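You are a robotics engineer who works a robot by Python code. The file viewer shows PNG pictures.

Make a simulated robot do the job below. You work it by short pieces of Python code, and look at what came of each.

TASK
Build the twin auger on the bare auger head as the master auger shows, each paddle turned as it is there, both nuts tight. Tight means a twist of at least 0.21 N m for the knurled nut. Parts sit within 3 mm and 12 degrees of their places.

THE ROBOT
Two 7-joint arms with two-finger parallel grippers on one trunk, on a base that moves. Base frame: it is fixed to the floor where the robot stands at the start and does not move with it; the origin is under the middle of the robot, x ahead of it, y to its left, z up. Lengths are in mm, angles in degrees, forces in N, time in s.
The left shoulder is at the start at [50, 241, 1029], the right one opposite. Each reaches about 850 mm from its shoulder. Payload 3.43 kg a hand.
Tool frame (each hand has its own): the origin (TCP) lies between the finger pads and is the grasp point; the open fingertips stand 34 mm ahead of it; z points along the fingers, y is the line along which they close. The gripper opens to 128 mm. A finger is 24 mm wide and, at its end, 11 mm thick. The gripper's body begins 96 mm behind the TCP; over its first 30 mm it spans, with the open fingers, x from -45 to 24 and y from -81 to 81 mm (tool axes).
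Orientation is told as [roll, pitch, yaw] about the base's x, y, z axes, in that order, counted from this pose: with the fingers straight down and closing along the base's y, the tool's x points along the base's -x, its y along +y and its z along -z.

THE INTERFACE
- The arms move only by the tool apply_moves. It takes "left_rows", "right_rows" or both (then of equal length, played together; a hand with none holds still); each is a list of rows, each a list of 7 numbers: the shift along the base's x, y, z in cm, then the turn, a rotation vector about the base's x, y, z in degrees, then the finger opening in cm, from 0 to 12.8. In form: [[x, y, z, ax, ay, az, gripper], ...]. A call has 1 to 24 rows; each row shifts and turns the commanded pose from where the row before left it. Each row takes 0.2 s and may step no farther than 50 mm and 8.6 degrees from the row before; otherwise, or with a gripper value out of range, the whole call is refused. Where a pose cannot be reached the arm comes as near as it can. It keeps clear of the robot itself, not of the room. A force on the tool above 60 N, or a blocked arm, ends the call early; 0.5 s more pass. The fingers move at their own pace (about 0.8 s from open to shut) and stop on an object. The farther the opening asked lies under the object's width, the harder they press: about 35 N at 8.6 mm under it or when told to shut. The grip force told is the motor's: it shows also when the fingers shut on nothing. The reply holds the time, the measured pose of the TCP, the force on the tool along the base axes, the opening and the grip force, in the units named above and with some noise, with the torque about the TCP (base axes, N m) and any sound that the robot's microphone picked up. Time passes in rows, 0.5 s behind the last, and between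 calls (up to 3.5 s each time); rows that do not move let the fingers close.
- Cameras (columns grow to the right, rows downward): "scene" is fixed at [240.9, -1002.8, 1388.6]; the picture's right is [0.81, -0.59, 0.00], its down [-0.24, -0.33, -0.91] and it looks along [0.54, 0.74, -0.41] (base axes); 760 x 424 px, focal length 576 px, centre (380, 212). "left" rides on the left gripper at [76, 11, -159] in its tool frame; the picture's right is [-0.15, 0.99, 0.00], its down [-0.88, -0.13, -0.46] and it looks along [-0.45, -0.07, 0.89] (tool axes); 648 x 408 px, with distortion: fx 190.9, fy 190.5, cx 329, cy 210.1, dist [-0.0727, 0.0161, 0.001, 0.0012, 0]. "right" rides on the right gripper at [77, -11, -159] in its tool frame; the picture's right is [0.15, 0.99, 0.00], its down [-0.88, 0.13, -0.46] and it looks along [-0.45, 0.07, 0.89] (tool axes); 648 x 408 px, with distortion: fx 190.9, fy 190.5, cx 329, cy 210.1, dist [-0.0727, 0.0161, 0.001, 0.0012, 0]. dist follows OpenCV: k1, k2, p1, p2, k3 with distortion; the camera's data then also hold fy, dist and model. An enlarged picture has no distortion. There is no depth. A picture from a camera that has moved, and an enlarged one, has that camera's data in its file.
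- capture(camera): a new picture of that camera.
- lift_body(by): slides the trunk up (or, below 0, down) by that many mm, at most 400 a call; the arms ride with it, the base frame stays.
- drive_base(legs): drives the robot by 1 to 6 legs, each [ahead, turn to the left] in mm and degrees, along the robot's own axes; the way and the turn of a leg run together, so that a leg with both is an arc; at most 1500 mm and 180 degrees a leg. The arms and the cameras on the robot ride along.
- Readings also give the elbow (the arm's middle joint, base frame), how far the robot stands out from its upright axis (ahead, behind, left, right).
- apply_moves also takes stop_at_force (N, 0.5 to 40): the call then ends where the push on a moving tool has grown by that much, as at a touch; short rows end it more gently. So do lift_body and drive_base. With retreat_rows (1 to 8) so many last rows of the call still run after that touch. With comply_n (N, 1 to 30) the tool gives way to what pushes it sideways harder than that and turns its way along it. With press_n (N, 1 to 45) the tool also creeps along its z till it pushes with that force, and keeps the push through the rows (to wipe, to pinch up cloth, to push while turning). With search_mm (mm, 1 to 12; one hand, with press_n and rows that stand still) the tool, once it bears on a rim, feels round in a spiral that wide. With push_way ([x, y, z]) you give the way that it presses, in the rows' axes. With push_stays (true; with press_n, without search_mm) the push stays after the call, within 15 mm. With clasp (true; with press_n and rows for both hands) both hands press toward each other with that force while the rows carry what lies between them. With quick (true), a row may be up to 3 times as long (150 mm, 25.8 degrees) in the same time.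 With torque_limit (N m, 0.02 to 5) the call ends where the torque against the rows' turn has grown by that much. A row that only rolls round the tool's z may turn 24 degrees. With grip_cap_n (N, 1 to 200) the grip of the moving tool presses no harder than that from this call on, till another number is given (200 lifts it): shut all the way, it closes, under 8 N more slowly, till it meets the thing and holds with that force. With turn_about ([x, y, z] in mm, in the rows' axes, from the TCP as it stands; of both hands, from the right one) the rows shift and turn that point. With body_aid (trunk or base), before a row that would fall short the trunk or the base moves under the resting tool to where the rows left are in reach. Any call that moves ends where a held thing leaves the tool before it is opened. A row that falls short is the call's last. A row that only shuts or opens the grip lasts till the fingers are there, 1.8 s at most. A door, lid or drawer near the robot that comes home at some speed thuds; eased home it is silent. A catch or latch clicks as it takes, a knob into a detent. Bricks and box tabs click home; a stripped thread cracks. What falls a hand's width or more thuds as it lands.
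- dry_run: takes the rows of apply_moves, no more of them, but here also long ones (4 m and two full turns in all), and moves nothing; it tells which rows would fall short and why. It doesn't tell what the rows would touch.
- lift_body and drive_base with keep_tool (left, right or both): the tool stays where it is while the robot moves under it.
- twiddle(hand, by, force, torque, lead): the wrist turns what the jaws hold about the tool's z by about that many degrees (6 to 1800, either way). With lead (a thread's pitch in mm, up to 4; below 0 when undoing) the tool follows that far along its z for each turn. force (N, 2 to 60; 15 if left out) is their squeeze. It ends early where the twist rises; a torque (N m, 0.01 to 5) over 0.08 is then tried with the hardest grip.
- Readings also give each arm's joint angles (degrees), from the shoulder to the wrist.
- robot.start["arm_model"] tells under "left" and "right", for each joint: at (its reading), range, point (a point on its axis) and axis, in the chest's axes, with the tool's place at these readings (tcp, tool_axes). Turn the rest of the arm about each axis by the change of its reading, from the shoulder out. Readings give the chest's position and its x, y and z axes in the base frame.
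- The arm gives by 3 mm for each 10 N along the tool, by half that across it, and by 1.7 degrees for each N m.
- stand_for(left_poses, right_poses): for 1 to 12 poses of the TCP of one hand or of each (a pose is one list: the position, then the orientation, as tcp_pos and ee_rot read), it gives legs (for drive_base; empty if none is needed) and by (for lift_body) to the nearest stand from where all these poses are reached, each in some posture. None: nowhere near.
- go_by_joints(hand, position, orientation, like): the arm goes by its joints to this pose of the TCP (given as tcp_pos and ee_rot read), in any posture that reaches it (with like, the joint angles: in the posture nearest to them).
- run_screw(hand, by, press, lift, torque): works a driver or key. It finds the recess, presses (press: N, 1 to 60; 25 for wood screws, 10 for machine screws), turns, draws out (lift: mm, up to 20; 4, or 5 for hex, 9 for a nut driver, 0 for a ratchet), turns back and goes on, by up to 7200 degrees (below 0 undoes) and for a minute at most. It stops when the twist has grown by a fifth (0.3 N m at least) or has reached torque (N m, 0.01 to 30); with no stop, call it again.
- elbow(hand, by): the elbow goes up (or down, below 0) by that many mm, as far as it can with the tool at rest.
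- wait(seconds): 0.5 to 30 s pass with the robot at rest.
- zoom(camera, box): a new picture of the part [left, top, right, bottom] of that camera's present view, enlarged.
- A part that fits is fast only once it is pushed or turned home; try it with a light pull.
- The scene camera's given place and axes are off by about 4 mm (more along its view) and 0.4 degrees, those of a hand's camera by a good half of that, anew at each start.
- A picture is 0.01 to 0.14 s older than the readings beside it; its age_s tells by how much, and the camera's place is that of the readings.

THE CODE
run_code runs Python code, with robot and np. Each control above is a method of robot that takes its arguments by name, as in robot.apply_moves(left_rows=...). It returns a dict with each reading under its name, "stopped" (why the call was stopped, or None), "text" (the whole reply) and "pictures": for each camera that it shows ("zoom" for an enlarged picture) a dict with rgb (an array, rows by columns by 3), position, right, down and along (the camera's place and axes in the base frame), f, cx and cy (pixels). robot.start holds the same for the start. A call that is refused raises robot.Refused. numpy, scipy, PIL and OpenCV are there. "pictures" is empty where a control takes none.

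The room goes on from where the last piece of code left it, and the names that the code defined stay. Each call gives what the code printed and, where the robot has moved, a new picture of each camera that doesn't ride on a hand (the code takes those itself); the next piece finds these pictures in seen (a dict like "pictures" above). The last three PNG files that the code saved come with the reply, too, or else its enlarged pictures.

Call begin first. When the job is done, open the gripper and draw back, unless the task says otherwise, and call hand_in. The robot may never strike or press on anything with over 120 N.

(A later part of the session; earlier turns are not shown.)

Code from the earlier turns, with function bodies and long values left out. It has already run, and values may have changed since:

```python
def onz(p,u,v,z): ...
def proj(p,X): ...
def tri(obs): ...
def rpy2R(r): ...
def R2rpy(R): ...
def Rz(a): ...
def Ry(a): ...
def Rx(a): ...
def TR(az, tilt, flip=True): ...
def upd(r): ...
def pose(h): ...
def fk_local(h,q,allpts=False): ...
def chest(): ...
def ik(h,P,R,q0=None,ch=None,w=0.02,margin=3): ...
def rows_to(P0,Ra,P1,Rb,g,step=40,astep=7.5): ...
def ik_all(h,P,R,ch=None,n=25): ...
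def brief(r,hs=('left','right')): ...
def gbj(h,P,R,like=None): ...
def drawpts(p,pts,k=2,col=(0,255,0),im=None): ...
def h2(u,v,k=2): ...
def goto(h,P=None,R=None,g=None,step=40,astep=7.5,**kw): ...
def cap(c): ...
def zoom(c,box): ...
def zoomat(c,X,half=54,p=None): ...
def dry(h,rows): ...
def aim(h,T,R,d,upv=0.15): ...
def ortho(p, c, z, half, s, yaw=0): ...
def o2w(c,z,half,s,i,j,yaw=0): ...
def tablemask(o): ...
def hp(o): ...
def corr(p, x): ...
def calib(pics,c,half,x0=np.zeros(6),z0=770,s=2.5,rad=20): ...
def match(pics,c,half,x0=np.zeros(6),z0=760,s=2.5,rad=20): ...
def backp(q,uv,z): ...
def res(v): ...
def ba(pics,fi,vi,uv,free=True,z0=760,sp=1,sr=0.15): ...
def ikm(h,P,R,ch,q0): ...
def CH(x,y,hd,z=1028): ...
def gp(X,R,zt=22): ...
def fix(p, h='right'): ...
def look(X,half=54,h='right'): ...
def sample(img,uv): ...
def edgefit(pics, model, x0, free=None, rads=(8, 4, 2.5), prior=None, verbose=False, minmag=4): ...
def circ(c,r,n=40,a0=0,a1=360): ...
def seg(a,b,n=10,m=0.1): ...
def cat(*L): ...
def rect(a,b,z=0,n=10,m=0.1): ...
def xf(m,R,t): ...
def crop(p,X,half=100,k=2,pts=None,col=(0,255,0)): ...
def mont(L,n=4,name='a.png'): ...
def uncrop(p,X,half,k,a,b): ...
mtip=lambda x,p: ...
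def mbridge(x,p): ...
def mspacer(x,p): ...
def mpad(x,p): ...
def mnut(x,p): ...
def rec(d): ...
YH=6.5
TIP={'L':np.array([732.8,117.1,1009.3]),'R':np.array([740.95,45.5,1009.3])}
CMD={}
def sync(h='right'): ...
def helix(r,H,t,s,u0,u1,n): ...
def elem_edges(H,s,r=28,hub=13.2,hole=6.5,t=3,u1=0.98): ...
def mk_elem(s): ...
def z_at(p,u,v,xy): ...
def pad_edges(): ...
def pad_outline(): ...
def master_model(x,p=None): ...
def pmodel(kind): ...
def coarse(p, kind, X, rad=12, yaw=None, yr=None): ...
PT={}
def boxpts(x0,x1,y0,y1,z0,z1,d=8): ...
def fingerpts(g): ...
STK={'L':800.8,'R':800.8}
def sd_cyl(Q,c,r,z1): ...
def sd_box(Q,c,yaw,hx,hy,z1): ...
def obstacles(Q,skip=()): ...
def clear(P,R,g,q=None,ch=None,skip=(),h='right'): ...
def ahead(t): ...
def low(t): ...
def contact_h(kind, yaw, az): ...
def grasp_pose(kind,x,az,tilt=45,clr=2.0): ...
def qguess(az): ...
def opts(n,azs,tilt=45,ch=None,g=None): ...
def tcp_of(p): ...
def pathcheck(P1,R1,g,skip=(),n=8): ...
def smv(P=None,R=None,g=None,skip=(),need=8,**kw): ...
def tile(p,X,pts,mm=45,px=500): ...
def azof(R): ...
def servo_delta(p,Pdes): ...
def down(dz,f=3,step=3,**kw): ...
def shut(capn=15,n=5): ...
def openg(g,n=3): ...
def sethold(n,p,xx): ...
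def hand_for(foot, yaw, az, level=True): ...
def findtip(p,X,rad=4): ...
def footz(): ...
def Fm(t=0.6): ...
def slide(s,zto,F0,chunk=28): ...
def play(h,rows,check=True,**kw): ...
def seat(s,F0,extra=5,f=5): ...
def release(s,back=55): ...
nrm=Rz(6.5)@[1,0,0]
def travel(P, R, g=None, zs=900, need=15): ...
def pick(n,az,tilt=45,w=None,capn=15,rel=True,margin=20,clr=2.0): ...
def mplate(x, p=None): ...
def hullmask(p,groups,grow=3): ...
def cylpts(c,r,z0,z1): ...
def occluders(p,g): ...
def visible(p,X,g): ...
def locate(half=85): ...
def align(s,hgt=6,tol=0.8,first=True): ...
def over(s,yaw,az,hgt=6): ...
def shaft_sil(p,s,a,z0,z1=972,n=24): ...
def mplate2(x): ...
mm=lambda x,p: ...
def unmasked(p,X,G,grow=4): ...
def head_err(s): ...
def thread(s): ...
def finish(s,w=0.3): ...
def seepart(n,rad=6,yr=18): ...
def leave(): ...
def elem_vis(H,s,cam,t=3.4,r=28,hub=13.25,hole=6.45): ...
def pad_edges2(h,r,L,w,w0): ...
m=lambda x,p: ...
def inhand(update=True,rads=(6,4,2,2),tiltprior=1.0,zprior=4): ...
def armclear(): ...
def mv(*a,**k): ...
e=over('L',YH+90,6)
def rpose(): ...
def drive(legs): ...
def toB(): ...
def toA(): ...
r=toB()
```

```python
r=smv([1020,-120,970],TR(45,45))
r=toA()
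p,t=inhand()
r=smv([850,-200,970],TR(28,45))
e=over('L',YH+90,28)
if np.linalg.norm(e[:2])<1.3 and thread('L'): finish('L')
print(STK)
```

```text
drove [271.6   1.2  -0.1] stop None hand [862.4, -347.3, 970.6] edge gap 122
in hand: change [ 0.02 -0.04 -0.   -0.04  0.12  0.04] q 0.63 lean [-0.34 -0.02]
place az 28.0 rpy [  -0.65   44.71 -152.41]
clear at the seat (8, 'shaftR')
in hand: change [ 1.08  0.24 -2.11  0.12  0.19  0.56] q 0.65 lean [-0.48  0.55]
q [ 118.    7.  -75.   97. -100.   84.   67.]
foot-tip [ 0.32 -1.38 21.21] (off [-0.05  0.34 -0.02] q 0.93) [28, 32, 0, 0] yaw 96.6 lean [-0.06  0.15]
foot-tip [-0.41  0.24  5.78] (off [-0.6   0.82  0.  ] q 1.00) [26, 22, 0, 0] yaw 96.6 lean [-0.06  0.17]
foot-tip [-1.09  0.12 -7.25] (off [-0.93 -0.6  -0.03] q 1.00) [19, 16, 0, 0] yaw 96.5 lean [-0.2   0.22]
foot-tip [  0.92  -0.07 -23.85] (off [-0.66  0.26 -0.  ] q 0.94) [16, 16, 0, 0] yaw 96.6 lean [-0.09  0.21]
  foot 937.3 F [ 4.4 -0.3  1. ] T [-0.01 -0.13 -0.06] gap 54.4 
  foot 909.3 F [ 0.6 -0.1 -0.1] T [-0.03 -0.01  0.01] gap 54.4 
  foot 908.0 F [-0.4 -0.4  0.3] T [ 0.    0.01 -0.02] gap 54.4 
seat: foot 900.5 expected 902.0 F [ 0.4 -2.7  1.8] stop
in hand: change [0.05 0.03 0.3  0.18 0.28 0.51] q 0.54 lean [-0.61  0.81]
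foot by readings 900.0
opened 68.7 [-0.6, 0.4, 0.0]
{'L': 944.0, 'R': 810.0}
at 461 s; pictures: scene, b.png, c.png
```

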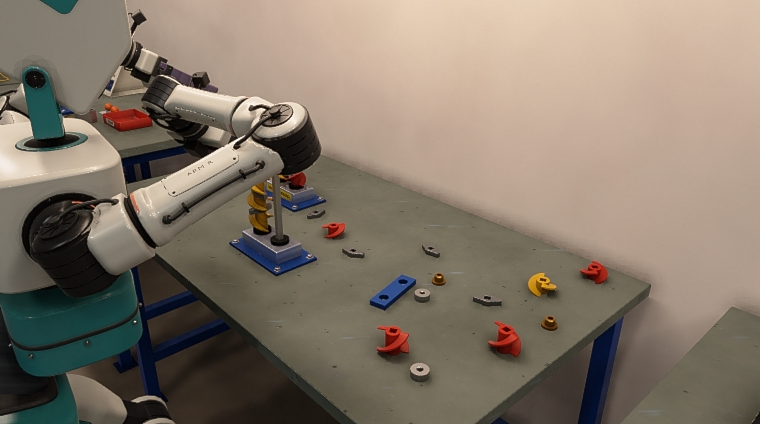

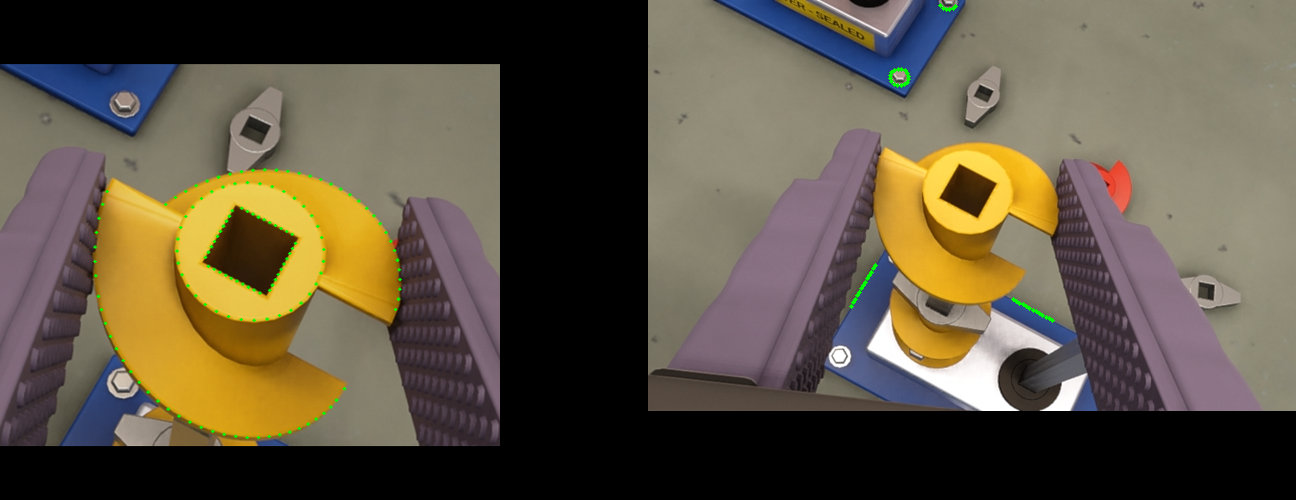

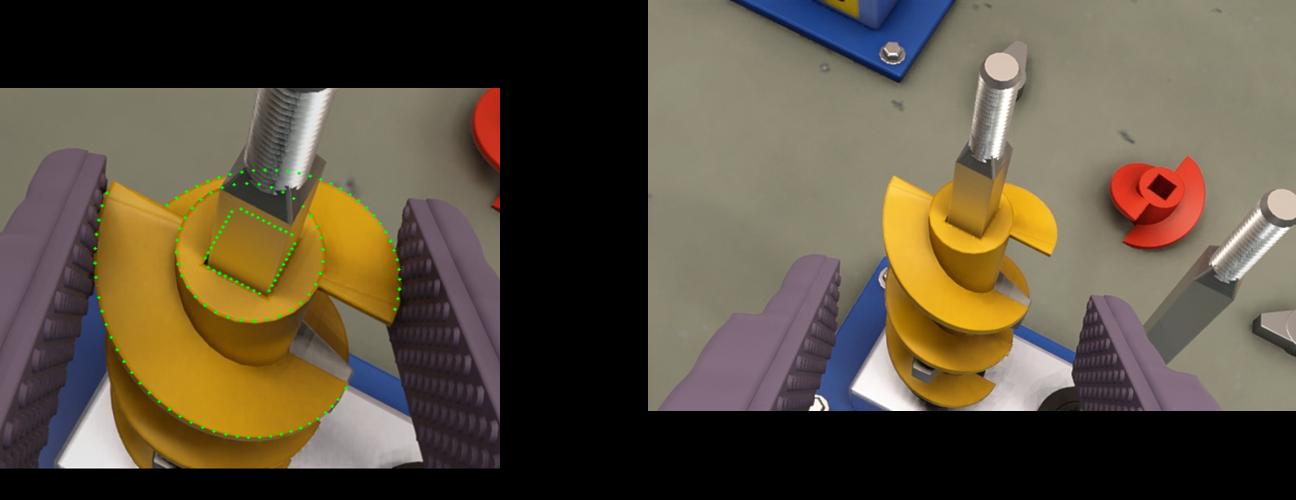

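```python
leave()
r=smv([900,-300,980],TR(-20,45))
pick('pad6',PT['pad6'][1][3]-180,w=26.5,margin=18)
```

```text
pad6 seen [ 988.63 -354.27  772.63  128.41] shift [-0.29  1.15  0.63  0.37] score 0.83 0.72
pad6 seen [ 987.74 -354.55  773.49  128.39] shift [-0.89 -0.28  1.49 -0.02] score 0.84 0.73
pad6 seen [ 988.01 -354.88  772.28  128.31] shift [ 0.27 -0.33  0.28 -0.08] score 0.85 0.73
left to go [ 1.07 -0.6  -0.2 ]
grip 25.6 13.0 [0.2, -0.8, 0.5]
pad6 seen [ 987.92 -354.66  772.83  128.35] shift [-0.09  0.21  0.83  0.05] score 0.84 0.73
in hand: change [-0.04  0.02 -0.   -0.05 -0.33  0.06] q 0.74 lean [ 0.35 -0.41]
weight [-0.3  0.1 -1.1] gap 25.6
at 480 s; pictures: scene, a.png
```

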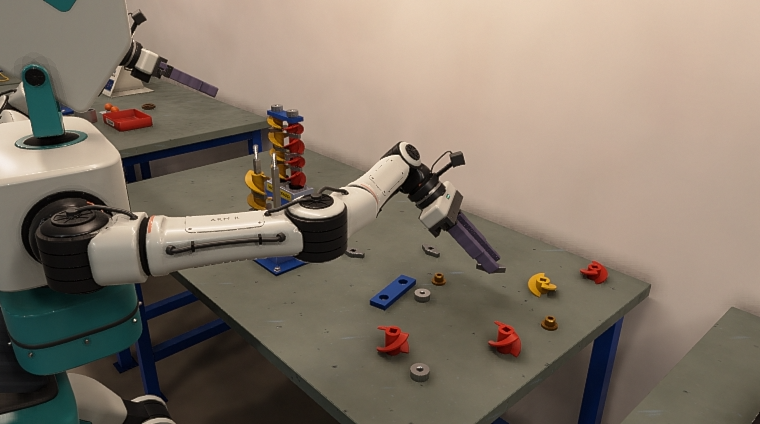

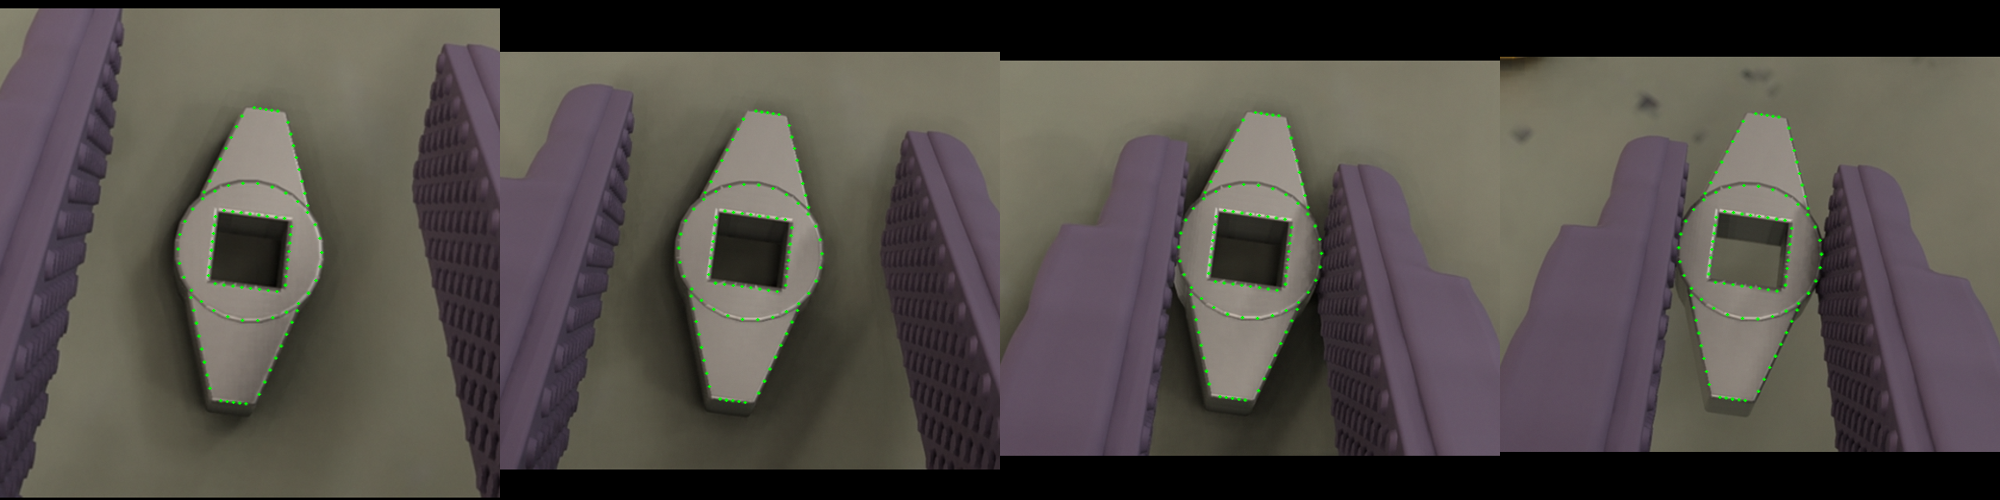

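```python
r=smv([880,-220,970],TR(10,45))
e=over('L',YH,6)
if np.linalg.norm(e[:2])<1.3 and thread('L'): finish('L',0.9)
print(STK)
```

```text
place az 7.1 rpy [  -0.69   45.48 -173.37]
clear at the seat (29, 'shaftR')
in hand: change [-0.05  0.1  -0.02 -0.01 -0.14  0.04] q 0.78 lean [ 0.17 -0.63]
q [ 119.   -3.  -78.   93. -106.   96.   87.]
foot-tip [ 1.27  1.11 20.78] (off [-1.12 -0.31  0.04] q 0.93) [0, 25, 0, 16] yaw -172.7 lean [ 0.16 -0.65]
foot-tip [0.14 1.07 6.76] (off [ 0.06 -0.66 -0.07] q 0.94) [0, 16, 0, 16] yaw -172.8 lean [ 0.14 -0.65]
foot-tip [0.43 0.09 6.88] (off [-0.19 -0.18  0.1 ] q 0.88) [0, 16, 0, 16] yaw -173.1 lean [ 0.15 -0.6 ]
foot-tip [ 0.59  0.16 -7.7 ] (off [-0.17  0.31 -0.16] q 0.84) [0, 16, 0, 16] yaw -173.1 lean [ 0.18 -0.62]
foot-tip [ -1.66  -0.43 -23.87] (off [ 0.24 -0.13  0.62] q 0.84) [0, 16, 0, 16] yaw -173.1 lean [ 0.14 -0.63]
  foot 950.0 F [0.3 0.  0.1] T [-0.03  0.02  0.02] gap 25.6 
seat: foot 945.3 expected 944.0 F [-0.3  0.4  0.8] stop
in hand: change [ 0.03 -0.02 -0.   -0.02 -0.09 -0.  ] q 0.69 lean [ 0.16 -0.65]
foot by readings 945.1
opened 39.4 [0.2, 0.2, 0.3]
{'L': 956.0, 'R': 810.0}
at 506 s; pictures: scene, b.png, c.png
```

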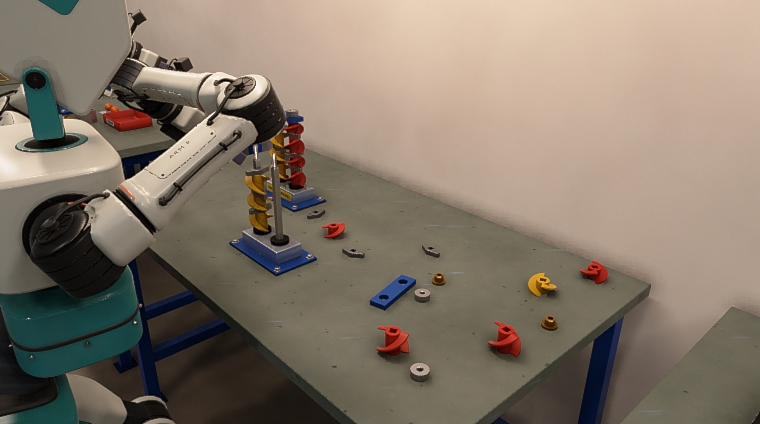

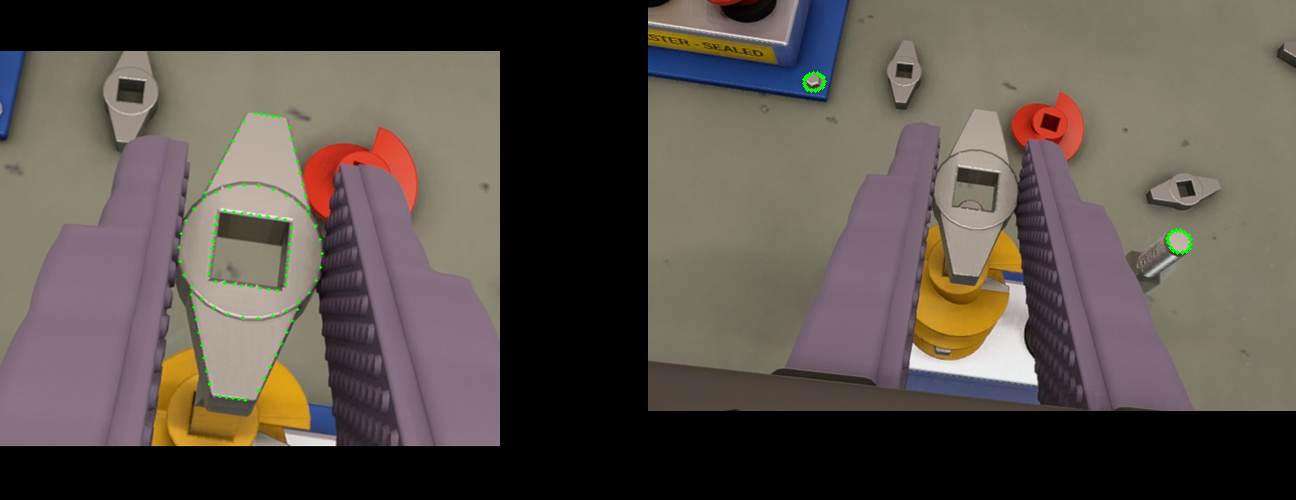

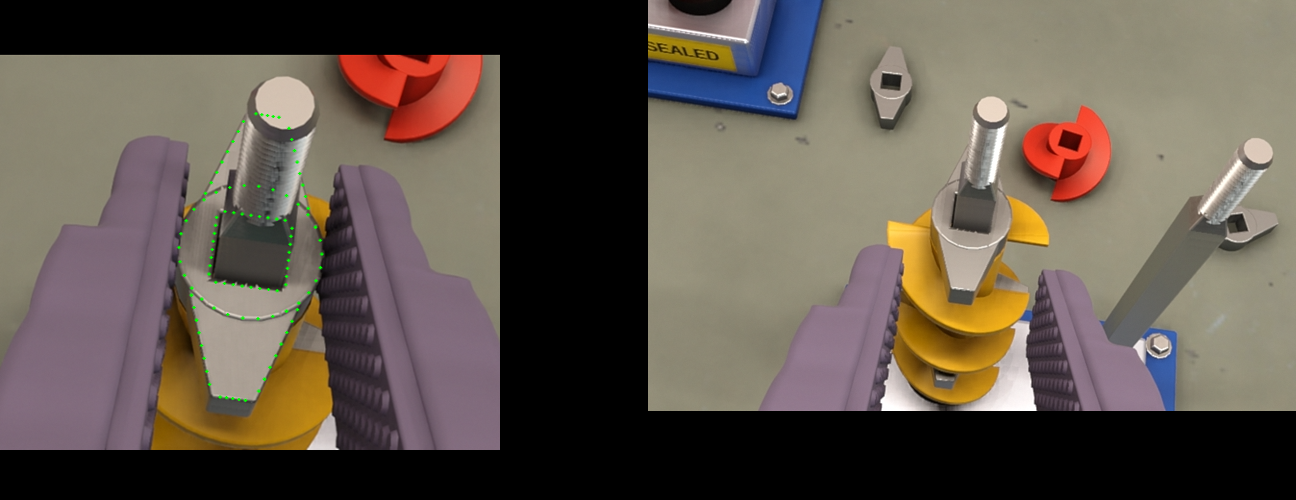

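```python
leave()
r=smv([820,-380,1000],TR(0,45))
r=toB()
r=smv([1050,-330,950],TR(-30,45))
pick('yelS2',PT['yelS2'][1][3]-90+22)
```

```text
drove [343.4   0.2  19.7] stop None hand [991.4, -173.0, 1001.3] edge gap 51
yelS2 seen [1112.5  -388.09  787.67   32.69] shift [ 0.08 -1.68  1.67  0.8 ] score 0.79 0.76
yelS2 seen [1112.93 -386.4   786.8    32.61] shift [ 0.42  1.7   0.8  -0.08] score 0.80 0.66
yelS2 seen [1113.36 -387.57  786.3    32.67] shift [ 0.43 -1.17  0.3   0.06] score 0.81 0.68
left to go [0.15 0.58 0.33]
grip 54.7 13.7 [0.5, 0.3, 0.6]
yelS2 seen [1112.98 -387.94  787.45   32.69] shift [-0.38 -0.38  1.45  0.02] score 0.82 0.62
in hand: change [ 0.46 -0.4  -1.19 -0.31  0.2   0.01] q 0.74 lean [-0.19  0.16]
weight [-0.2 -0.2  0.1] gap 54.7
at 529 s; pictures: scene, a.png
```

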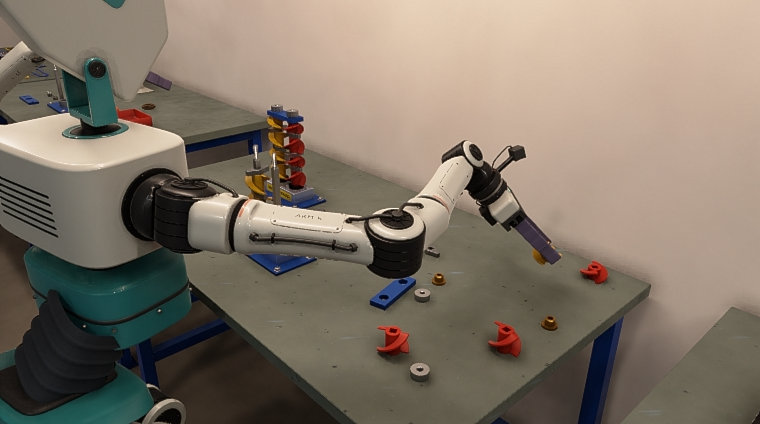

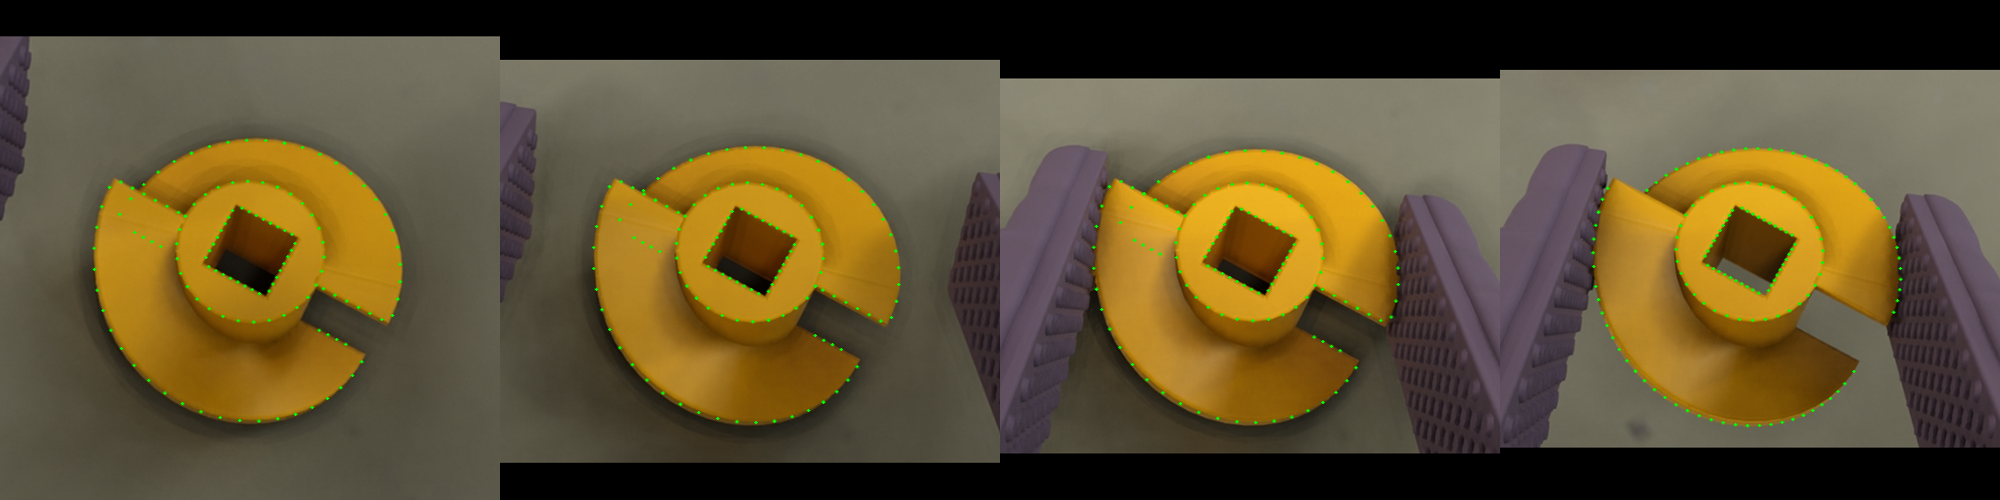

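```python
r=smv([1020,-160,970],TR(35,45))
r=toA()
r=smv([850,-200,970],TR(28,45))
e=over('L',YH+90,28)
if np.linalg.norm(e[:2])<1.3 and thread('L'): finish('L')
print(STK)
```

```text
drove [272.9  -0.2   0.4] stop None hand [858.2, -374.2, 970.0] edge gap 121
place az 28.8 rpy [   0.07   44.81 -151.15]
clear at the seat (8, 'shaftR')
in hand: change [ 1.09  0.21 -2.42  0.54  0.57  1.01] q 0.52 lean [-0.93  0.83]
q [ 111.    6.  -70.   99. -106.   90.   66.]
foot-tip [ 1.38  0.78 21.48] (off [-0.59 -0.03  0.01] q 1.00) [28, 21, 0, 0] yaw 96.8 lean [-0.05 -0.09]
foot-tip [-0.6  -0.38  4.86] (off [0.42 0.38 0.05] q 0.92) [22, 16, 0, 0] yaw 96.7 lean [ 0.01 -0.07]
foot-tip [ 0.24 -0.2  -8.75] (off [-0.08 -1.21 -0.01] q 0.97) [16, 16, 0, 0] yaw 96.7 lean [ 0.02 -0.04]
foot-tip [  0.41   0.54 -26.83] (off [ 0.35 -0.35 -0.04] q 0.90) [13, 16, 0, 0] yaw 96.7 lean [-0.02 -0.02]
  foot 962.0 F [ 3.7 -1.   1.6] T [-0.04 -0.13 -0.05] gap 54.7 
seat: foot 954.8 expected 956.0 F [2.8 1.2 1.6] stop
in hand: change [ 0.41  0.17  0.25  0.04  2.2  -0.26] q 0.55 lean [-2.08 -1.31]
foot by readings 954.3
opened 63.5 [-0.3, -0.9, 0.1]
{'L': 982.0, 'R': 810.0}
at 559 s; pictures: scene, b.png, c.png
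```

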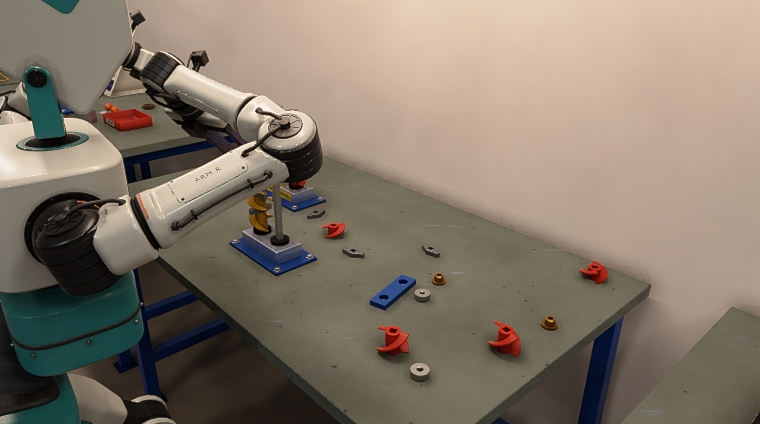

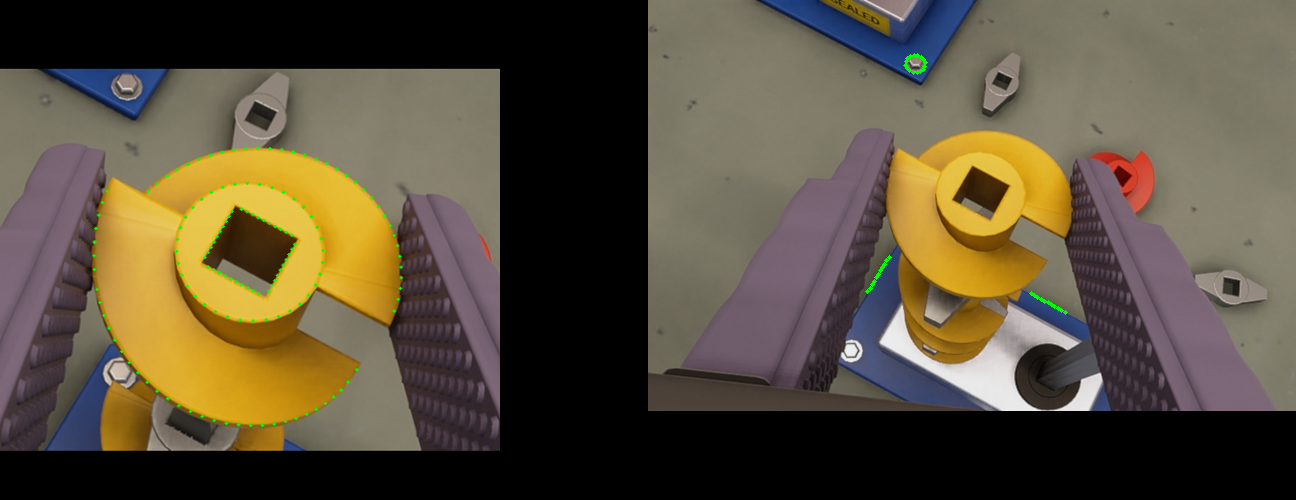

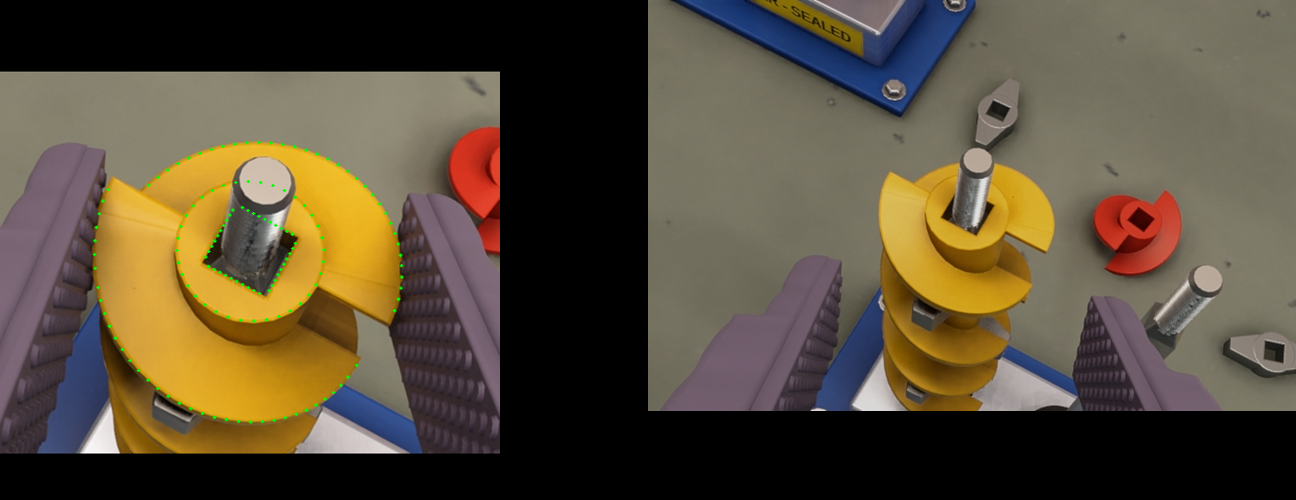

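```python
leave()
opts('redL1',[95,100,105,110])
for az in (60,70,80):
    P,R=grasp_pose('RL',np.r_[TIP['R'][:2],852,96.5],az); print(az,clear(P,R,70,skip=['shaftR','stackR','block']))
r=smv([760,-350,980],TR(80,45))
pick('redL1',102)
```

```text
redL1 az 95 tilt 45 margin 30 [  96   66 -113   65  -35   85 -106] (39, 'nut2')
redL1 az 100 tilt 45 margin 26 [  95   62 -112   60  -35   89 -110] (36, 'nut2')
redL1 az 105 tilt 45 margin 22 [  95   59 -114   55  -35   93 -115] (33, 'nut2')
redL1 az 110 tilt 45 margin 17 [  94   55 -115   50  -34   98 -120] (30, 'nut2')
60 (13, 'stackL')
70 (20, 'stackL')
80 (26, 'stackL')
redL1 seen [ 745.35 -366.08  802.33  126.6 ] shift [ 0.9   0.66  0.33 -1.43] score 0.81 0.60
redL1 seen [ 744.22 -366.65  801.2   127.9 ] shift [-1.13 -0.57 -0.8   1.3 ] score 0.82 0.55
redL1 seen [ 744.68 -365.79  802.38  126.57] shift [ 0.46  0.86  0.38 -1.33] score 0.81 0.44
left to go [ 0.53  0.54 -0.06]
grip 55.4 13.8 [-0.3, -0.1, -0.1]
redL1 seen [ 744.98 -365.38  803.69  127.99] shift [0.75 1.28 1.69 0.09] score 0.80 0.53
in hand: change [-0.02 -0.01  0.06 -0.24  0.21  0.12] q 0.68 lean [-0.07 -0.23]
weight [-0.1  0.6 -0.6] gap 55.4
at 577 s; pictures: scene, a.png
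```

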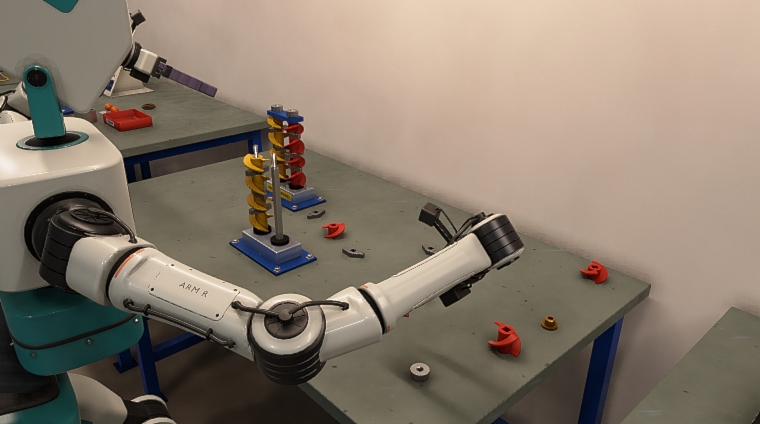

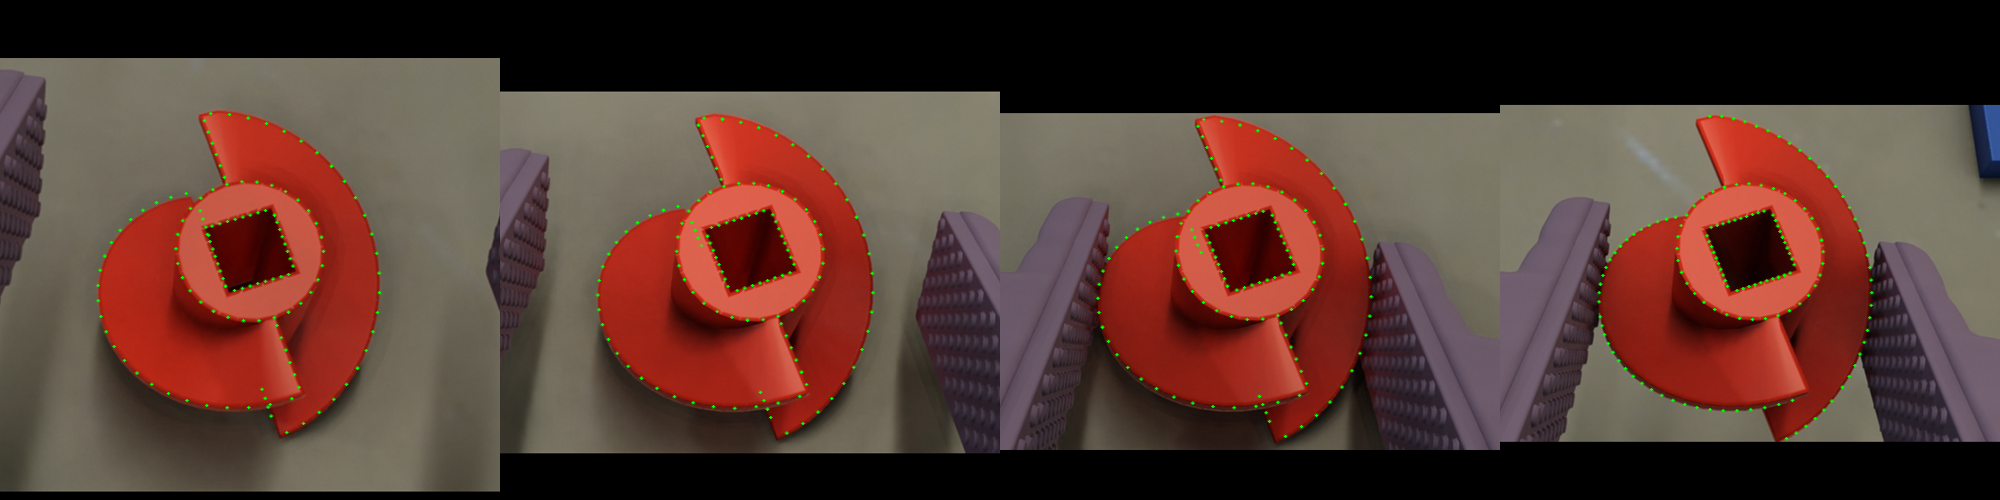

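```python
r=smv([760,-200,950],TR(80,45))
e=over('R',YH+90,70)
if np.linalg.norm(e[:2])<1.3 and thread('R'): finish('R')
print(STK)
```

```text
place az 69.4 rpy [  -0.44   44.51 -110.91]
clear at the seat (19, 'stackL')
far from command [ 0.7  -3.5   4.47]
in hand: change [-0.06 -0.06 -0.02 -0.14  0.03  0.11] q 0.70 lean [-0.08  0.22]
q [ 98.  28. -60.  99. -82.  77.   7.]
foot-tip [-0.07  0.22 20.09] (off [ 0.12 -0.53 -0.08] q 0.95) [8, 32, 23, 16] yaw 96.3 lean [-0.03  0.17]
foot-tip [ 0.15 -0.75  5.24] (off [-1.32  1.21 -0.11] q 0.88) [9, 32, 20, 16] yaw 96.4 lean [-0.09  0.2 ]
foot-tip [ 0.57 -0.94 -7.54] (off [ 1.14 -0.11  1.  ] q 0.92) [9, 32, 18, 16] yaw 96.4 lean [-0.12  0.21]
foot-tip [ -0.02  -0.43 -25.37] (off [0.44 0.4  0.67] q 0.92) [10, 28, 11, 12] yaw 96.3 lean [-0.08  0.16]
  foot 937.3 F [0.  3.4 0.8] T [0.08 0.02 0.03] gap 55.4 
  foot 909.3 F [0.2 0.5 0.2] T [ 0.04 -0.01  0.01] gap 55.4 
  foot 881.3 F [-0.1  0.7  0. ] T [0.01 0.02 0.  ] gap 55.4 
  foot 853.3 F [ 0.6 -0.2 -0.1] T [ 0.03 -0.01 -0.03] gap 55.4 
  foot 825.3 F [-0.4  0.2 -0.1] T [ 0.   -0.04 -0.02] gap 55.4 
  foot 816.0 F [-2.2  0.9  0.1] T [-0.01 -0.06  0.02] gap 55.4 
seat: foot 810.6 expected 810.0 F [0.4 0.2 1.1] stop
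in hand: change [-0.   -0.05  0.1   1.11  0.63  0.18] q 0.55 lean [-0.34 -0.18]
foot by readings 810.4
opened 64.2 [0.7, 0.3, 0.5]
{'L': 982.0, 'R': 852.0}
at 612 s; pictures: scene, b.png, c.png
```

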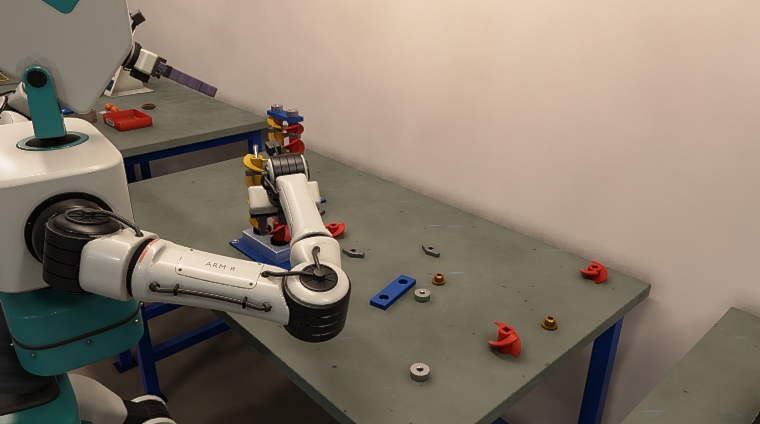

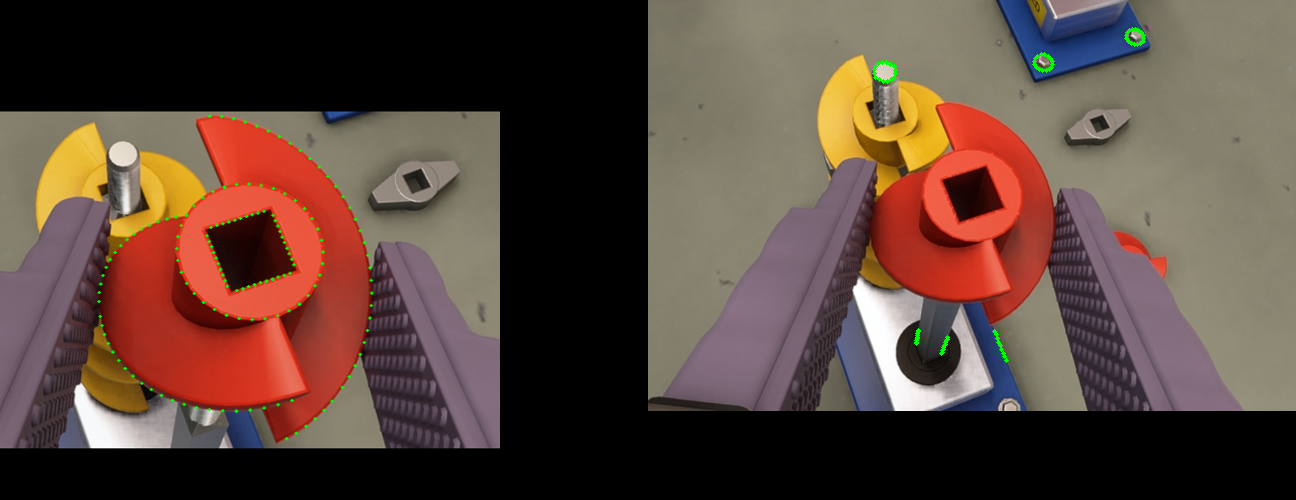

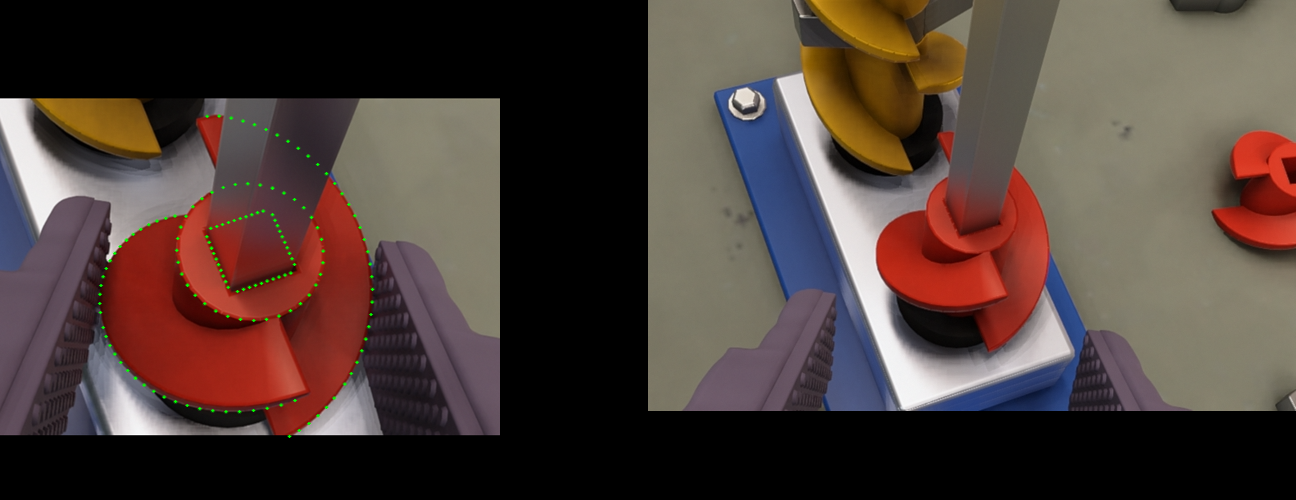

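```python
def leaveR():
    P,R=CMD['right']; az=azof(R); return smv(P+Rz(az)@[-70,0,0]+[0,0,max(20,950-P[2])],need=5)
leaveR()
r=smv([780,-320,970],TR(70,45))
x,y,h=rpose(); r=drive([[315-x,0],[0,20-h]])
opts('pad2',[114],g=44); opts('pad1',[101]); opts('redS1',[60,65,70]); opts('pad5',[87],g=44); opts('redL2',[60,70,80])
r=smv([890,-110,950],TR(105,45))
pick('pad2',PT['pad2'][1][3],w=26.5,margin=18)
```

```text
drove [311.4  -0.4  19.9] stop None hand [896.2, -132.8, 971.5] edge gap 83
pad2 az 114 tilt 45 margin 41 [ 85  53 -95  71 -44  74 -87] (50, 'plate')
pad1 az 101 tilt 45 margin 44 [ 84  21 -92  51 -52  59 -65] (39, 'redS1')
redS1 az 60 tilt 45 margin 38 [  85   52  -95  106 -112   39   23] (13, 'stackR')
redS1 az 65 tilt 45 margin 40 [  85   53  -95  104 -102   38   11] (22, 'stackR')
redS1 az 70 tilt 45 margin 43 [ 85  52 -95 101 -92  37  -3] (31, 'stackR')
pad5 az 87 tilt 45 margin 31 [ 84  45 -94  33 -40  77 -89] (55, 'bush1')
redL2 az 60 tilt 45 margin 38 [  86   92 -102   50  -33   77  -94] (58, 'bush2')
redL2 az 70 tilt 45 margin 25 [  89   81 -112   31  -26   90 -107] (56, 'bush2')
redL2 az 80 tilt 45 margin -11 [  79   69 -107    8  -25  105 -119] (58, 'bush2')
pad2 seen [881.9  -36.73 771.71 113.92] shift [-0.89 -2.24 -0.29  0.14] score 0.89 0.90
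pad2 seen [881.87 -35.15 772.11 113.87] shift [-0.03  1.58  0.11 -0.04] score 0.90 0.92
pad2 seen [883.01 -36.97 771.41 113.86] shift [ 1.14 -1.82 -0.59 -0.01] score 0.90 0.91
left to go [ 0.45  0.63 -0.05]
grip 25.4 13.5 [1.0, 0.9, -0.1]
pad2 seen [882.21 -37.3  771.7  113.96] shift [-0.8  -0.33 -0.3   0.1 ] score 0.90 0.90
in hand: change [ 0.03 -0.03  0.05 -0.   -0.31  0.14] q 0.93 lean [-0.27  0.34]
weight [-0.7  0.2 -1. ] gap 25.4
at 630 s; pictures: scene, a.png
```

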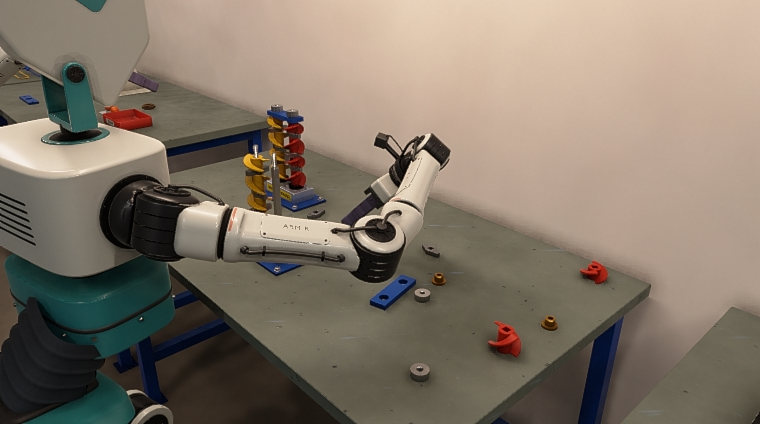

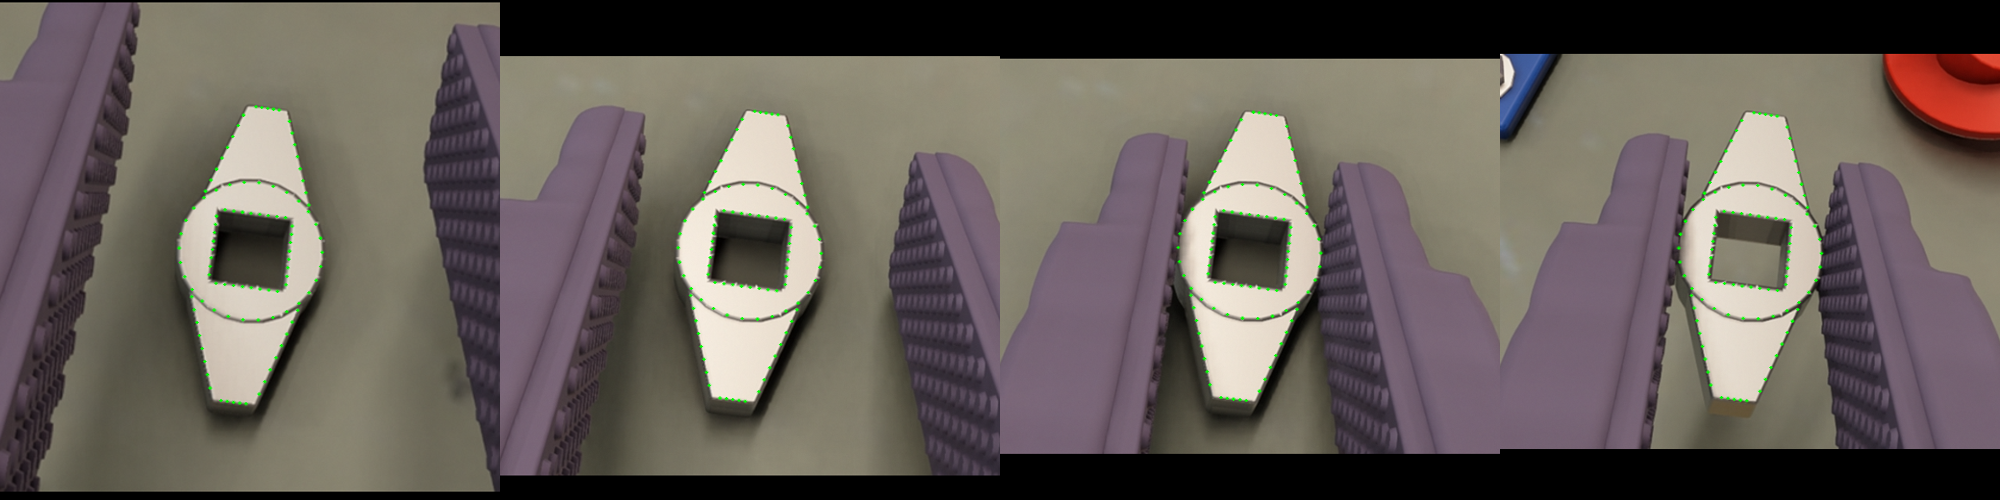

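```python
r=smv([850,-70,950],TR(105,45))
e=over('R',YH+90,96)
if np.linalg.norm(e[:2])<1.3 and thread('R'): finish('R',0.9)
print(STK)
```

```text
place az 96.5 rpy [ -0.06  45.26 -83.56]
clear at the seat (30, 'stackL')
in hand: change [-0.01 -0.06  0.09  0.02  0.1   0.08] q 0.82 lean [-0.17 -0.08]
q [ 93.  54. -53. 109. -62.  82. -13.]
foot-tip [ 0.01  0.93 18.6 ] (off [ 0.75 -0.78  2.15] q 0.93) [3, 32, 19, 16] yaw 96.7 lean [-0.13 -0.09]
foot-tip [-0.02 -0.25  7.26] (off [ 0.41 -0.64 -0.07] q 0.81) [0, 30, 12, 16] yaw 96.7 lean [-0.08 -0.05]
foot-tip [-1.38 -0.07 -9.4 ] (off [-0.16  0.1  -0.11] q 0.95) [0, 21, 10, 9] yaw 96.7 lean [-0.13 -0.09]
foot-tip [  0.35   0.32 -25.28] (off [1.14 0.36 0.88] q 0.96) [2, 19, 6, 0] yaw 96.8 lean [-0.17 -0.09]
  foot 937.3 F [-0.4  3.2  0.4] T [ 0.07  0.01 -0.01] gap 25.4 
  foot 909.3 F [ 0.3  0.8 -0.5] T [-0.01  0.01 -0.05] gap 25.4 
  foot 881.3 F [1.6 1.3 1.4] T [ 0.04 -0.05 -0.07] gap 25.4 
  foot 858.0 F [ 0.3  1.2 -0.5] T [ 0.   -0.03  0.01] gap 25.4 
seat: foot 852.3 expected 852.0 F [ 0.4  0.2 -0.2] stop
in hand: change [ 0.    0.03  0.03 -0.04  0.11  0.04] q 0.62 lean [-0.19 -0.11]
foot by readings 852.5
opened 34.7 [0.0, -0.4, -0.3]
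{'L': 982.0, 'R': 864.0}
at 660 s; pictures: scene, b.png, c.png
```

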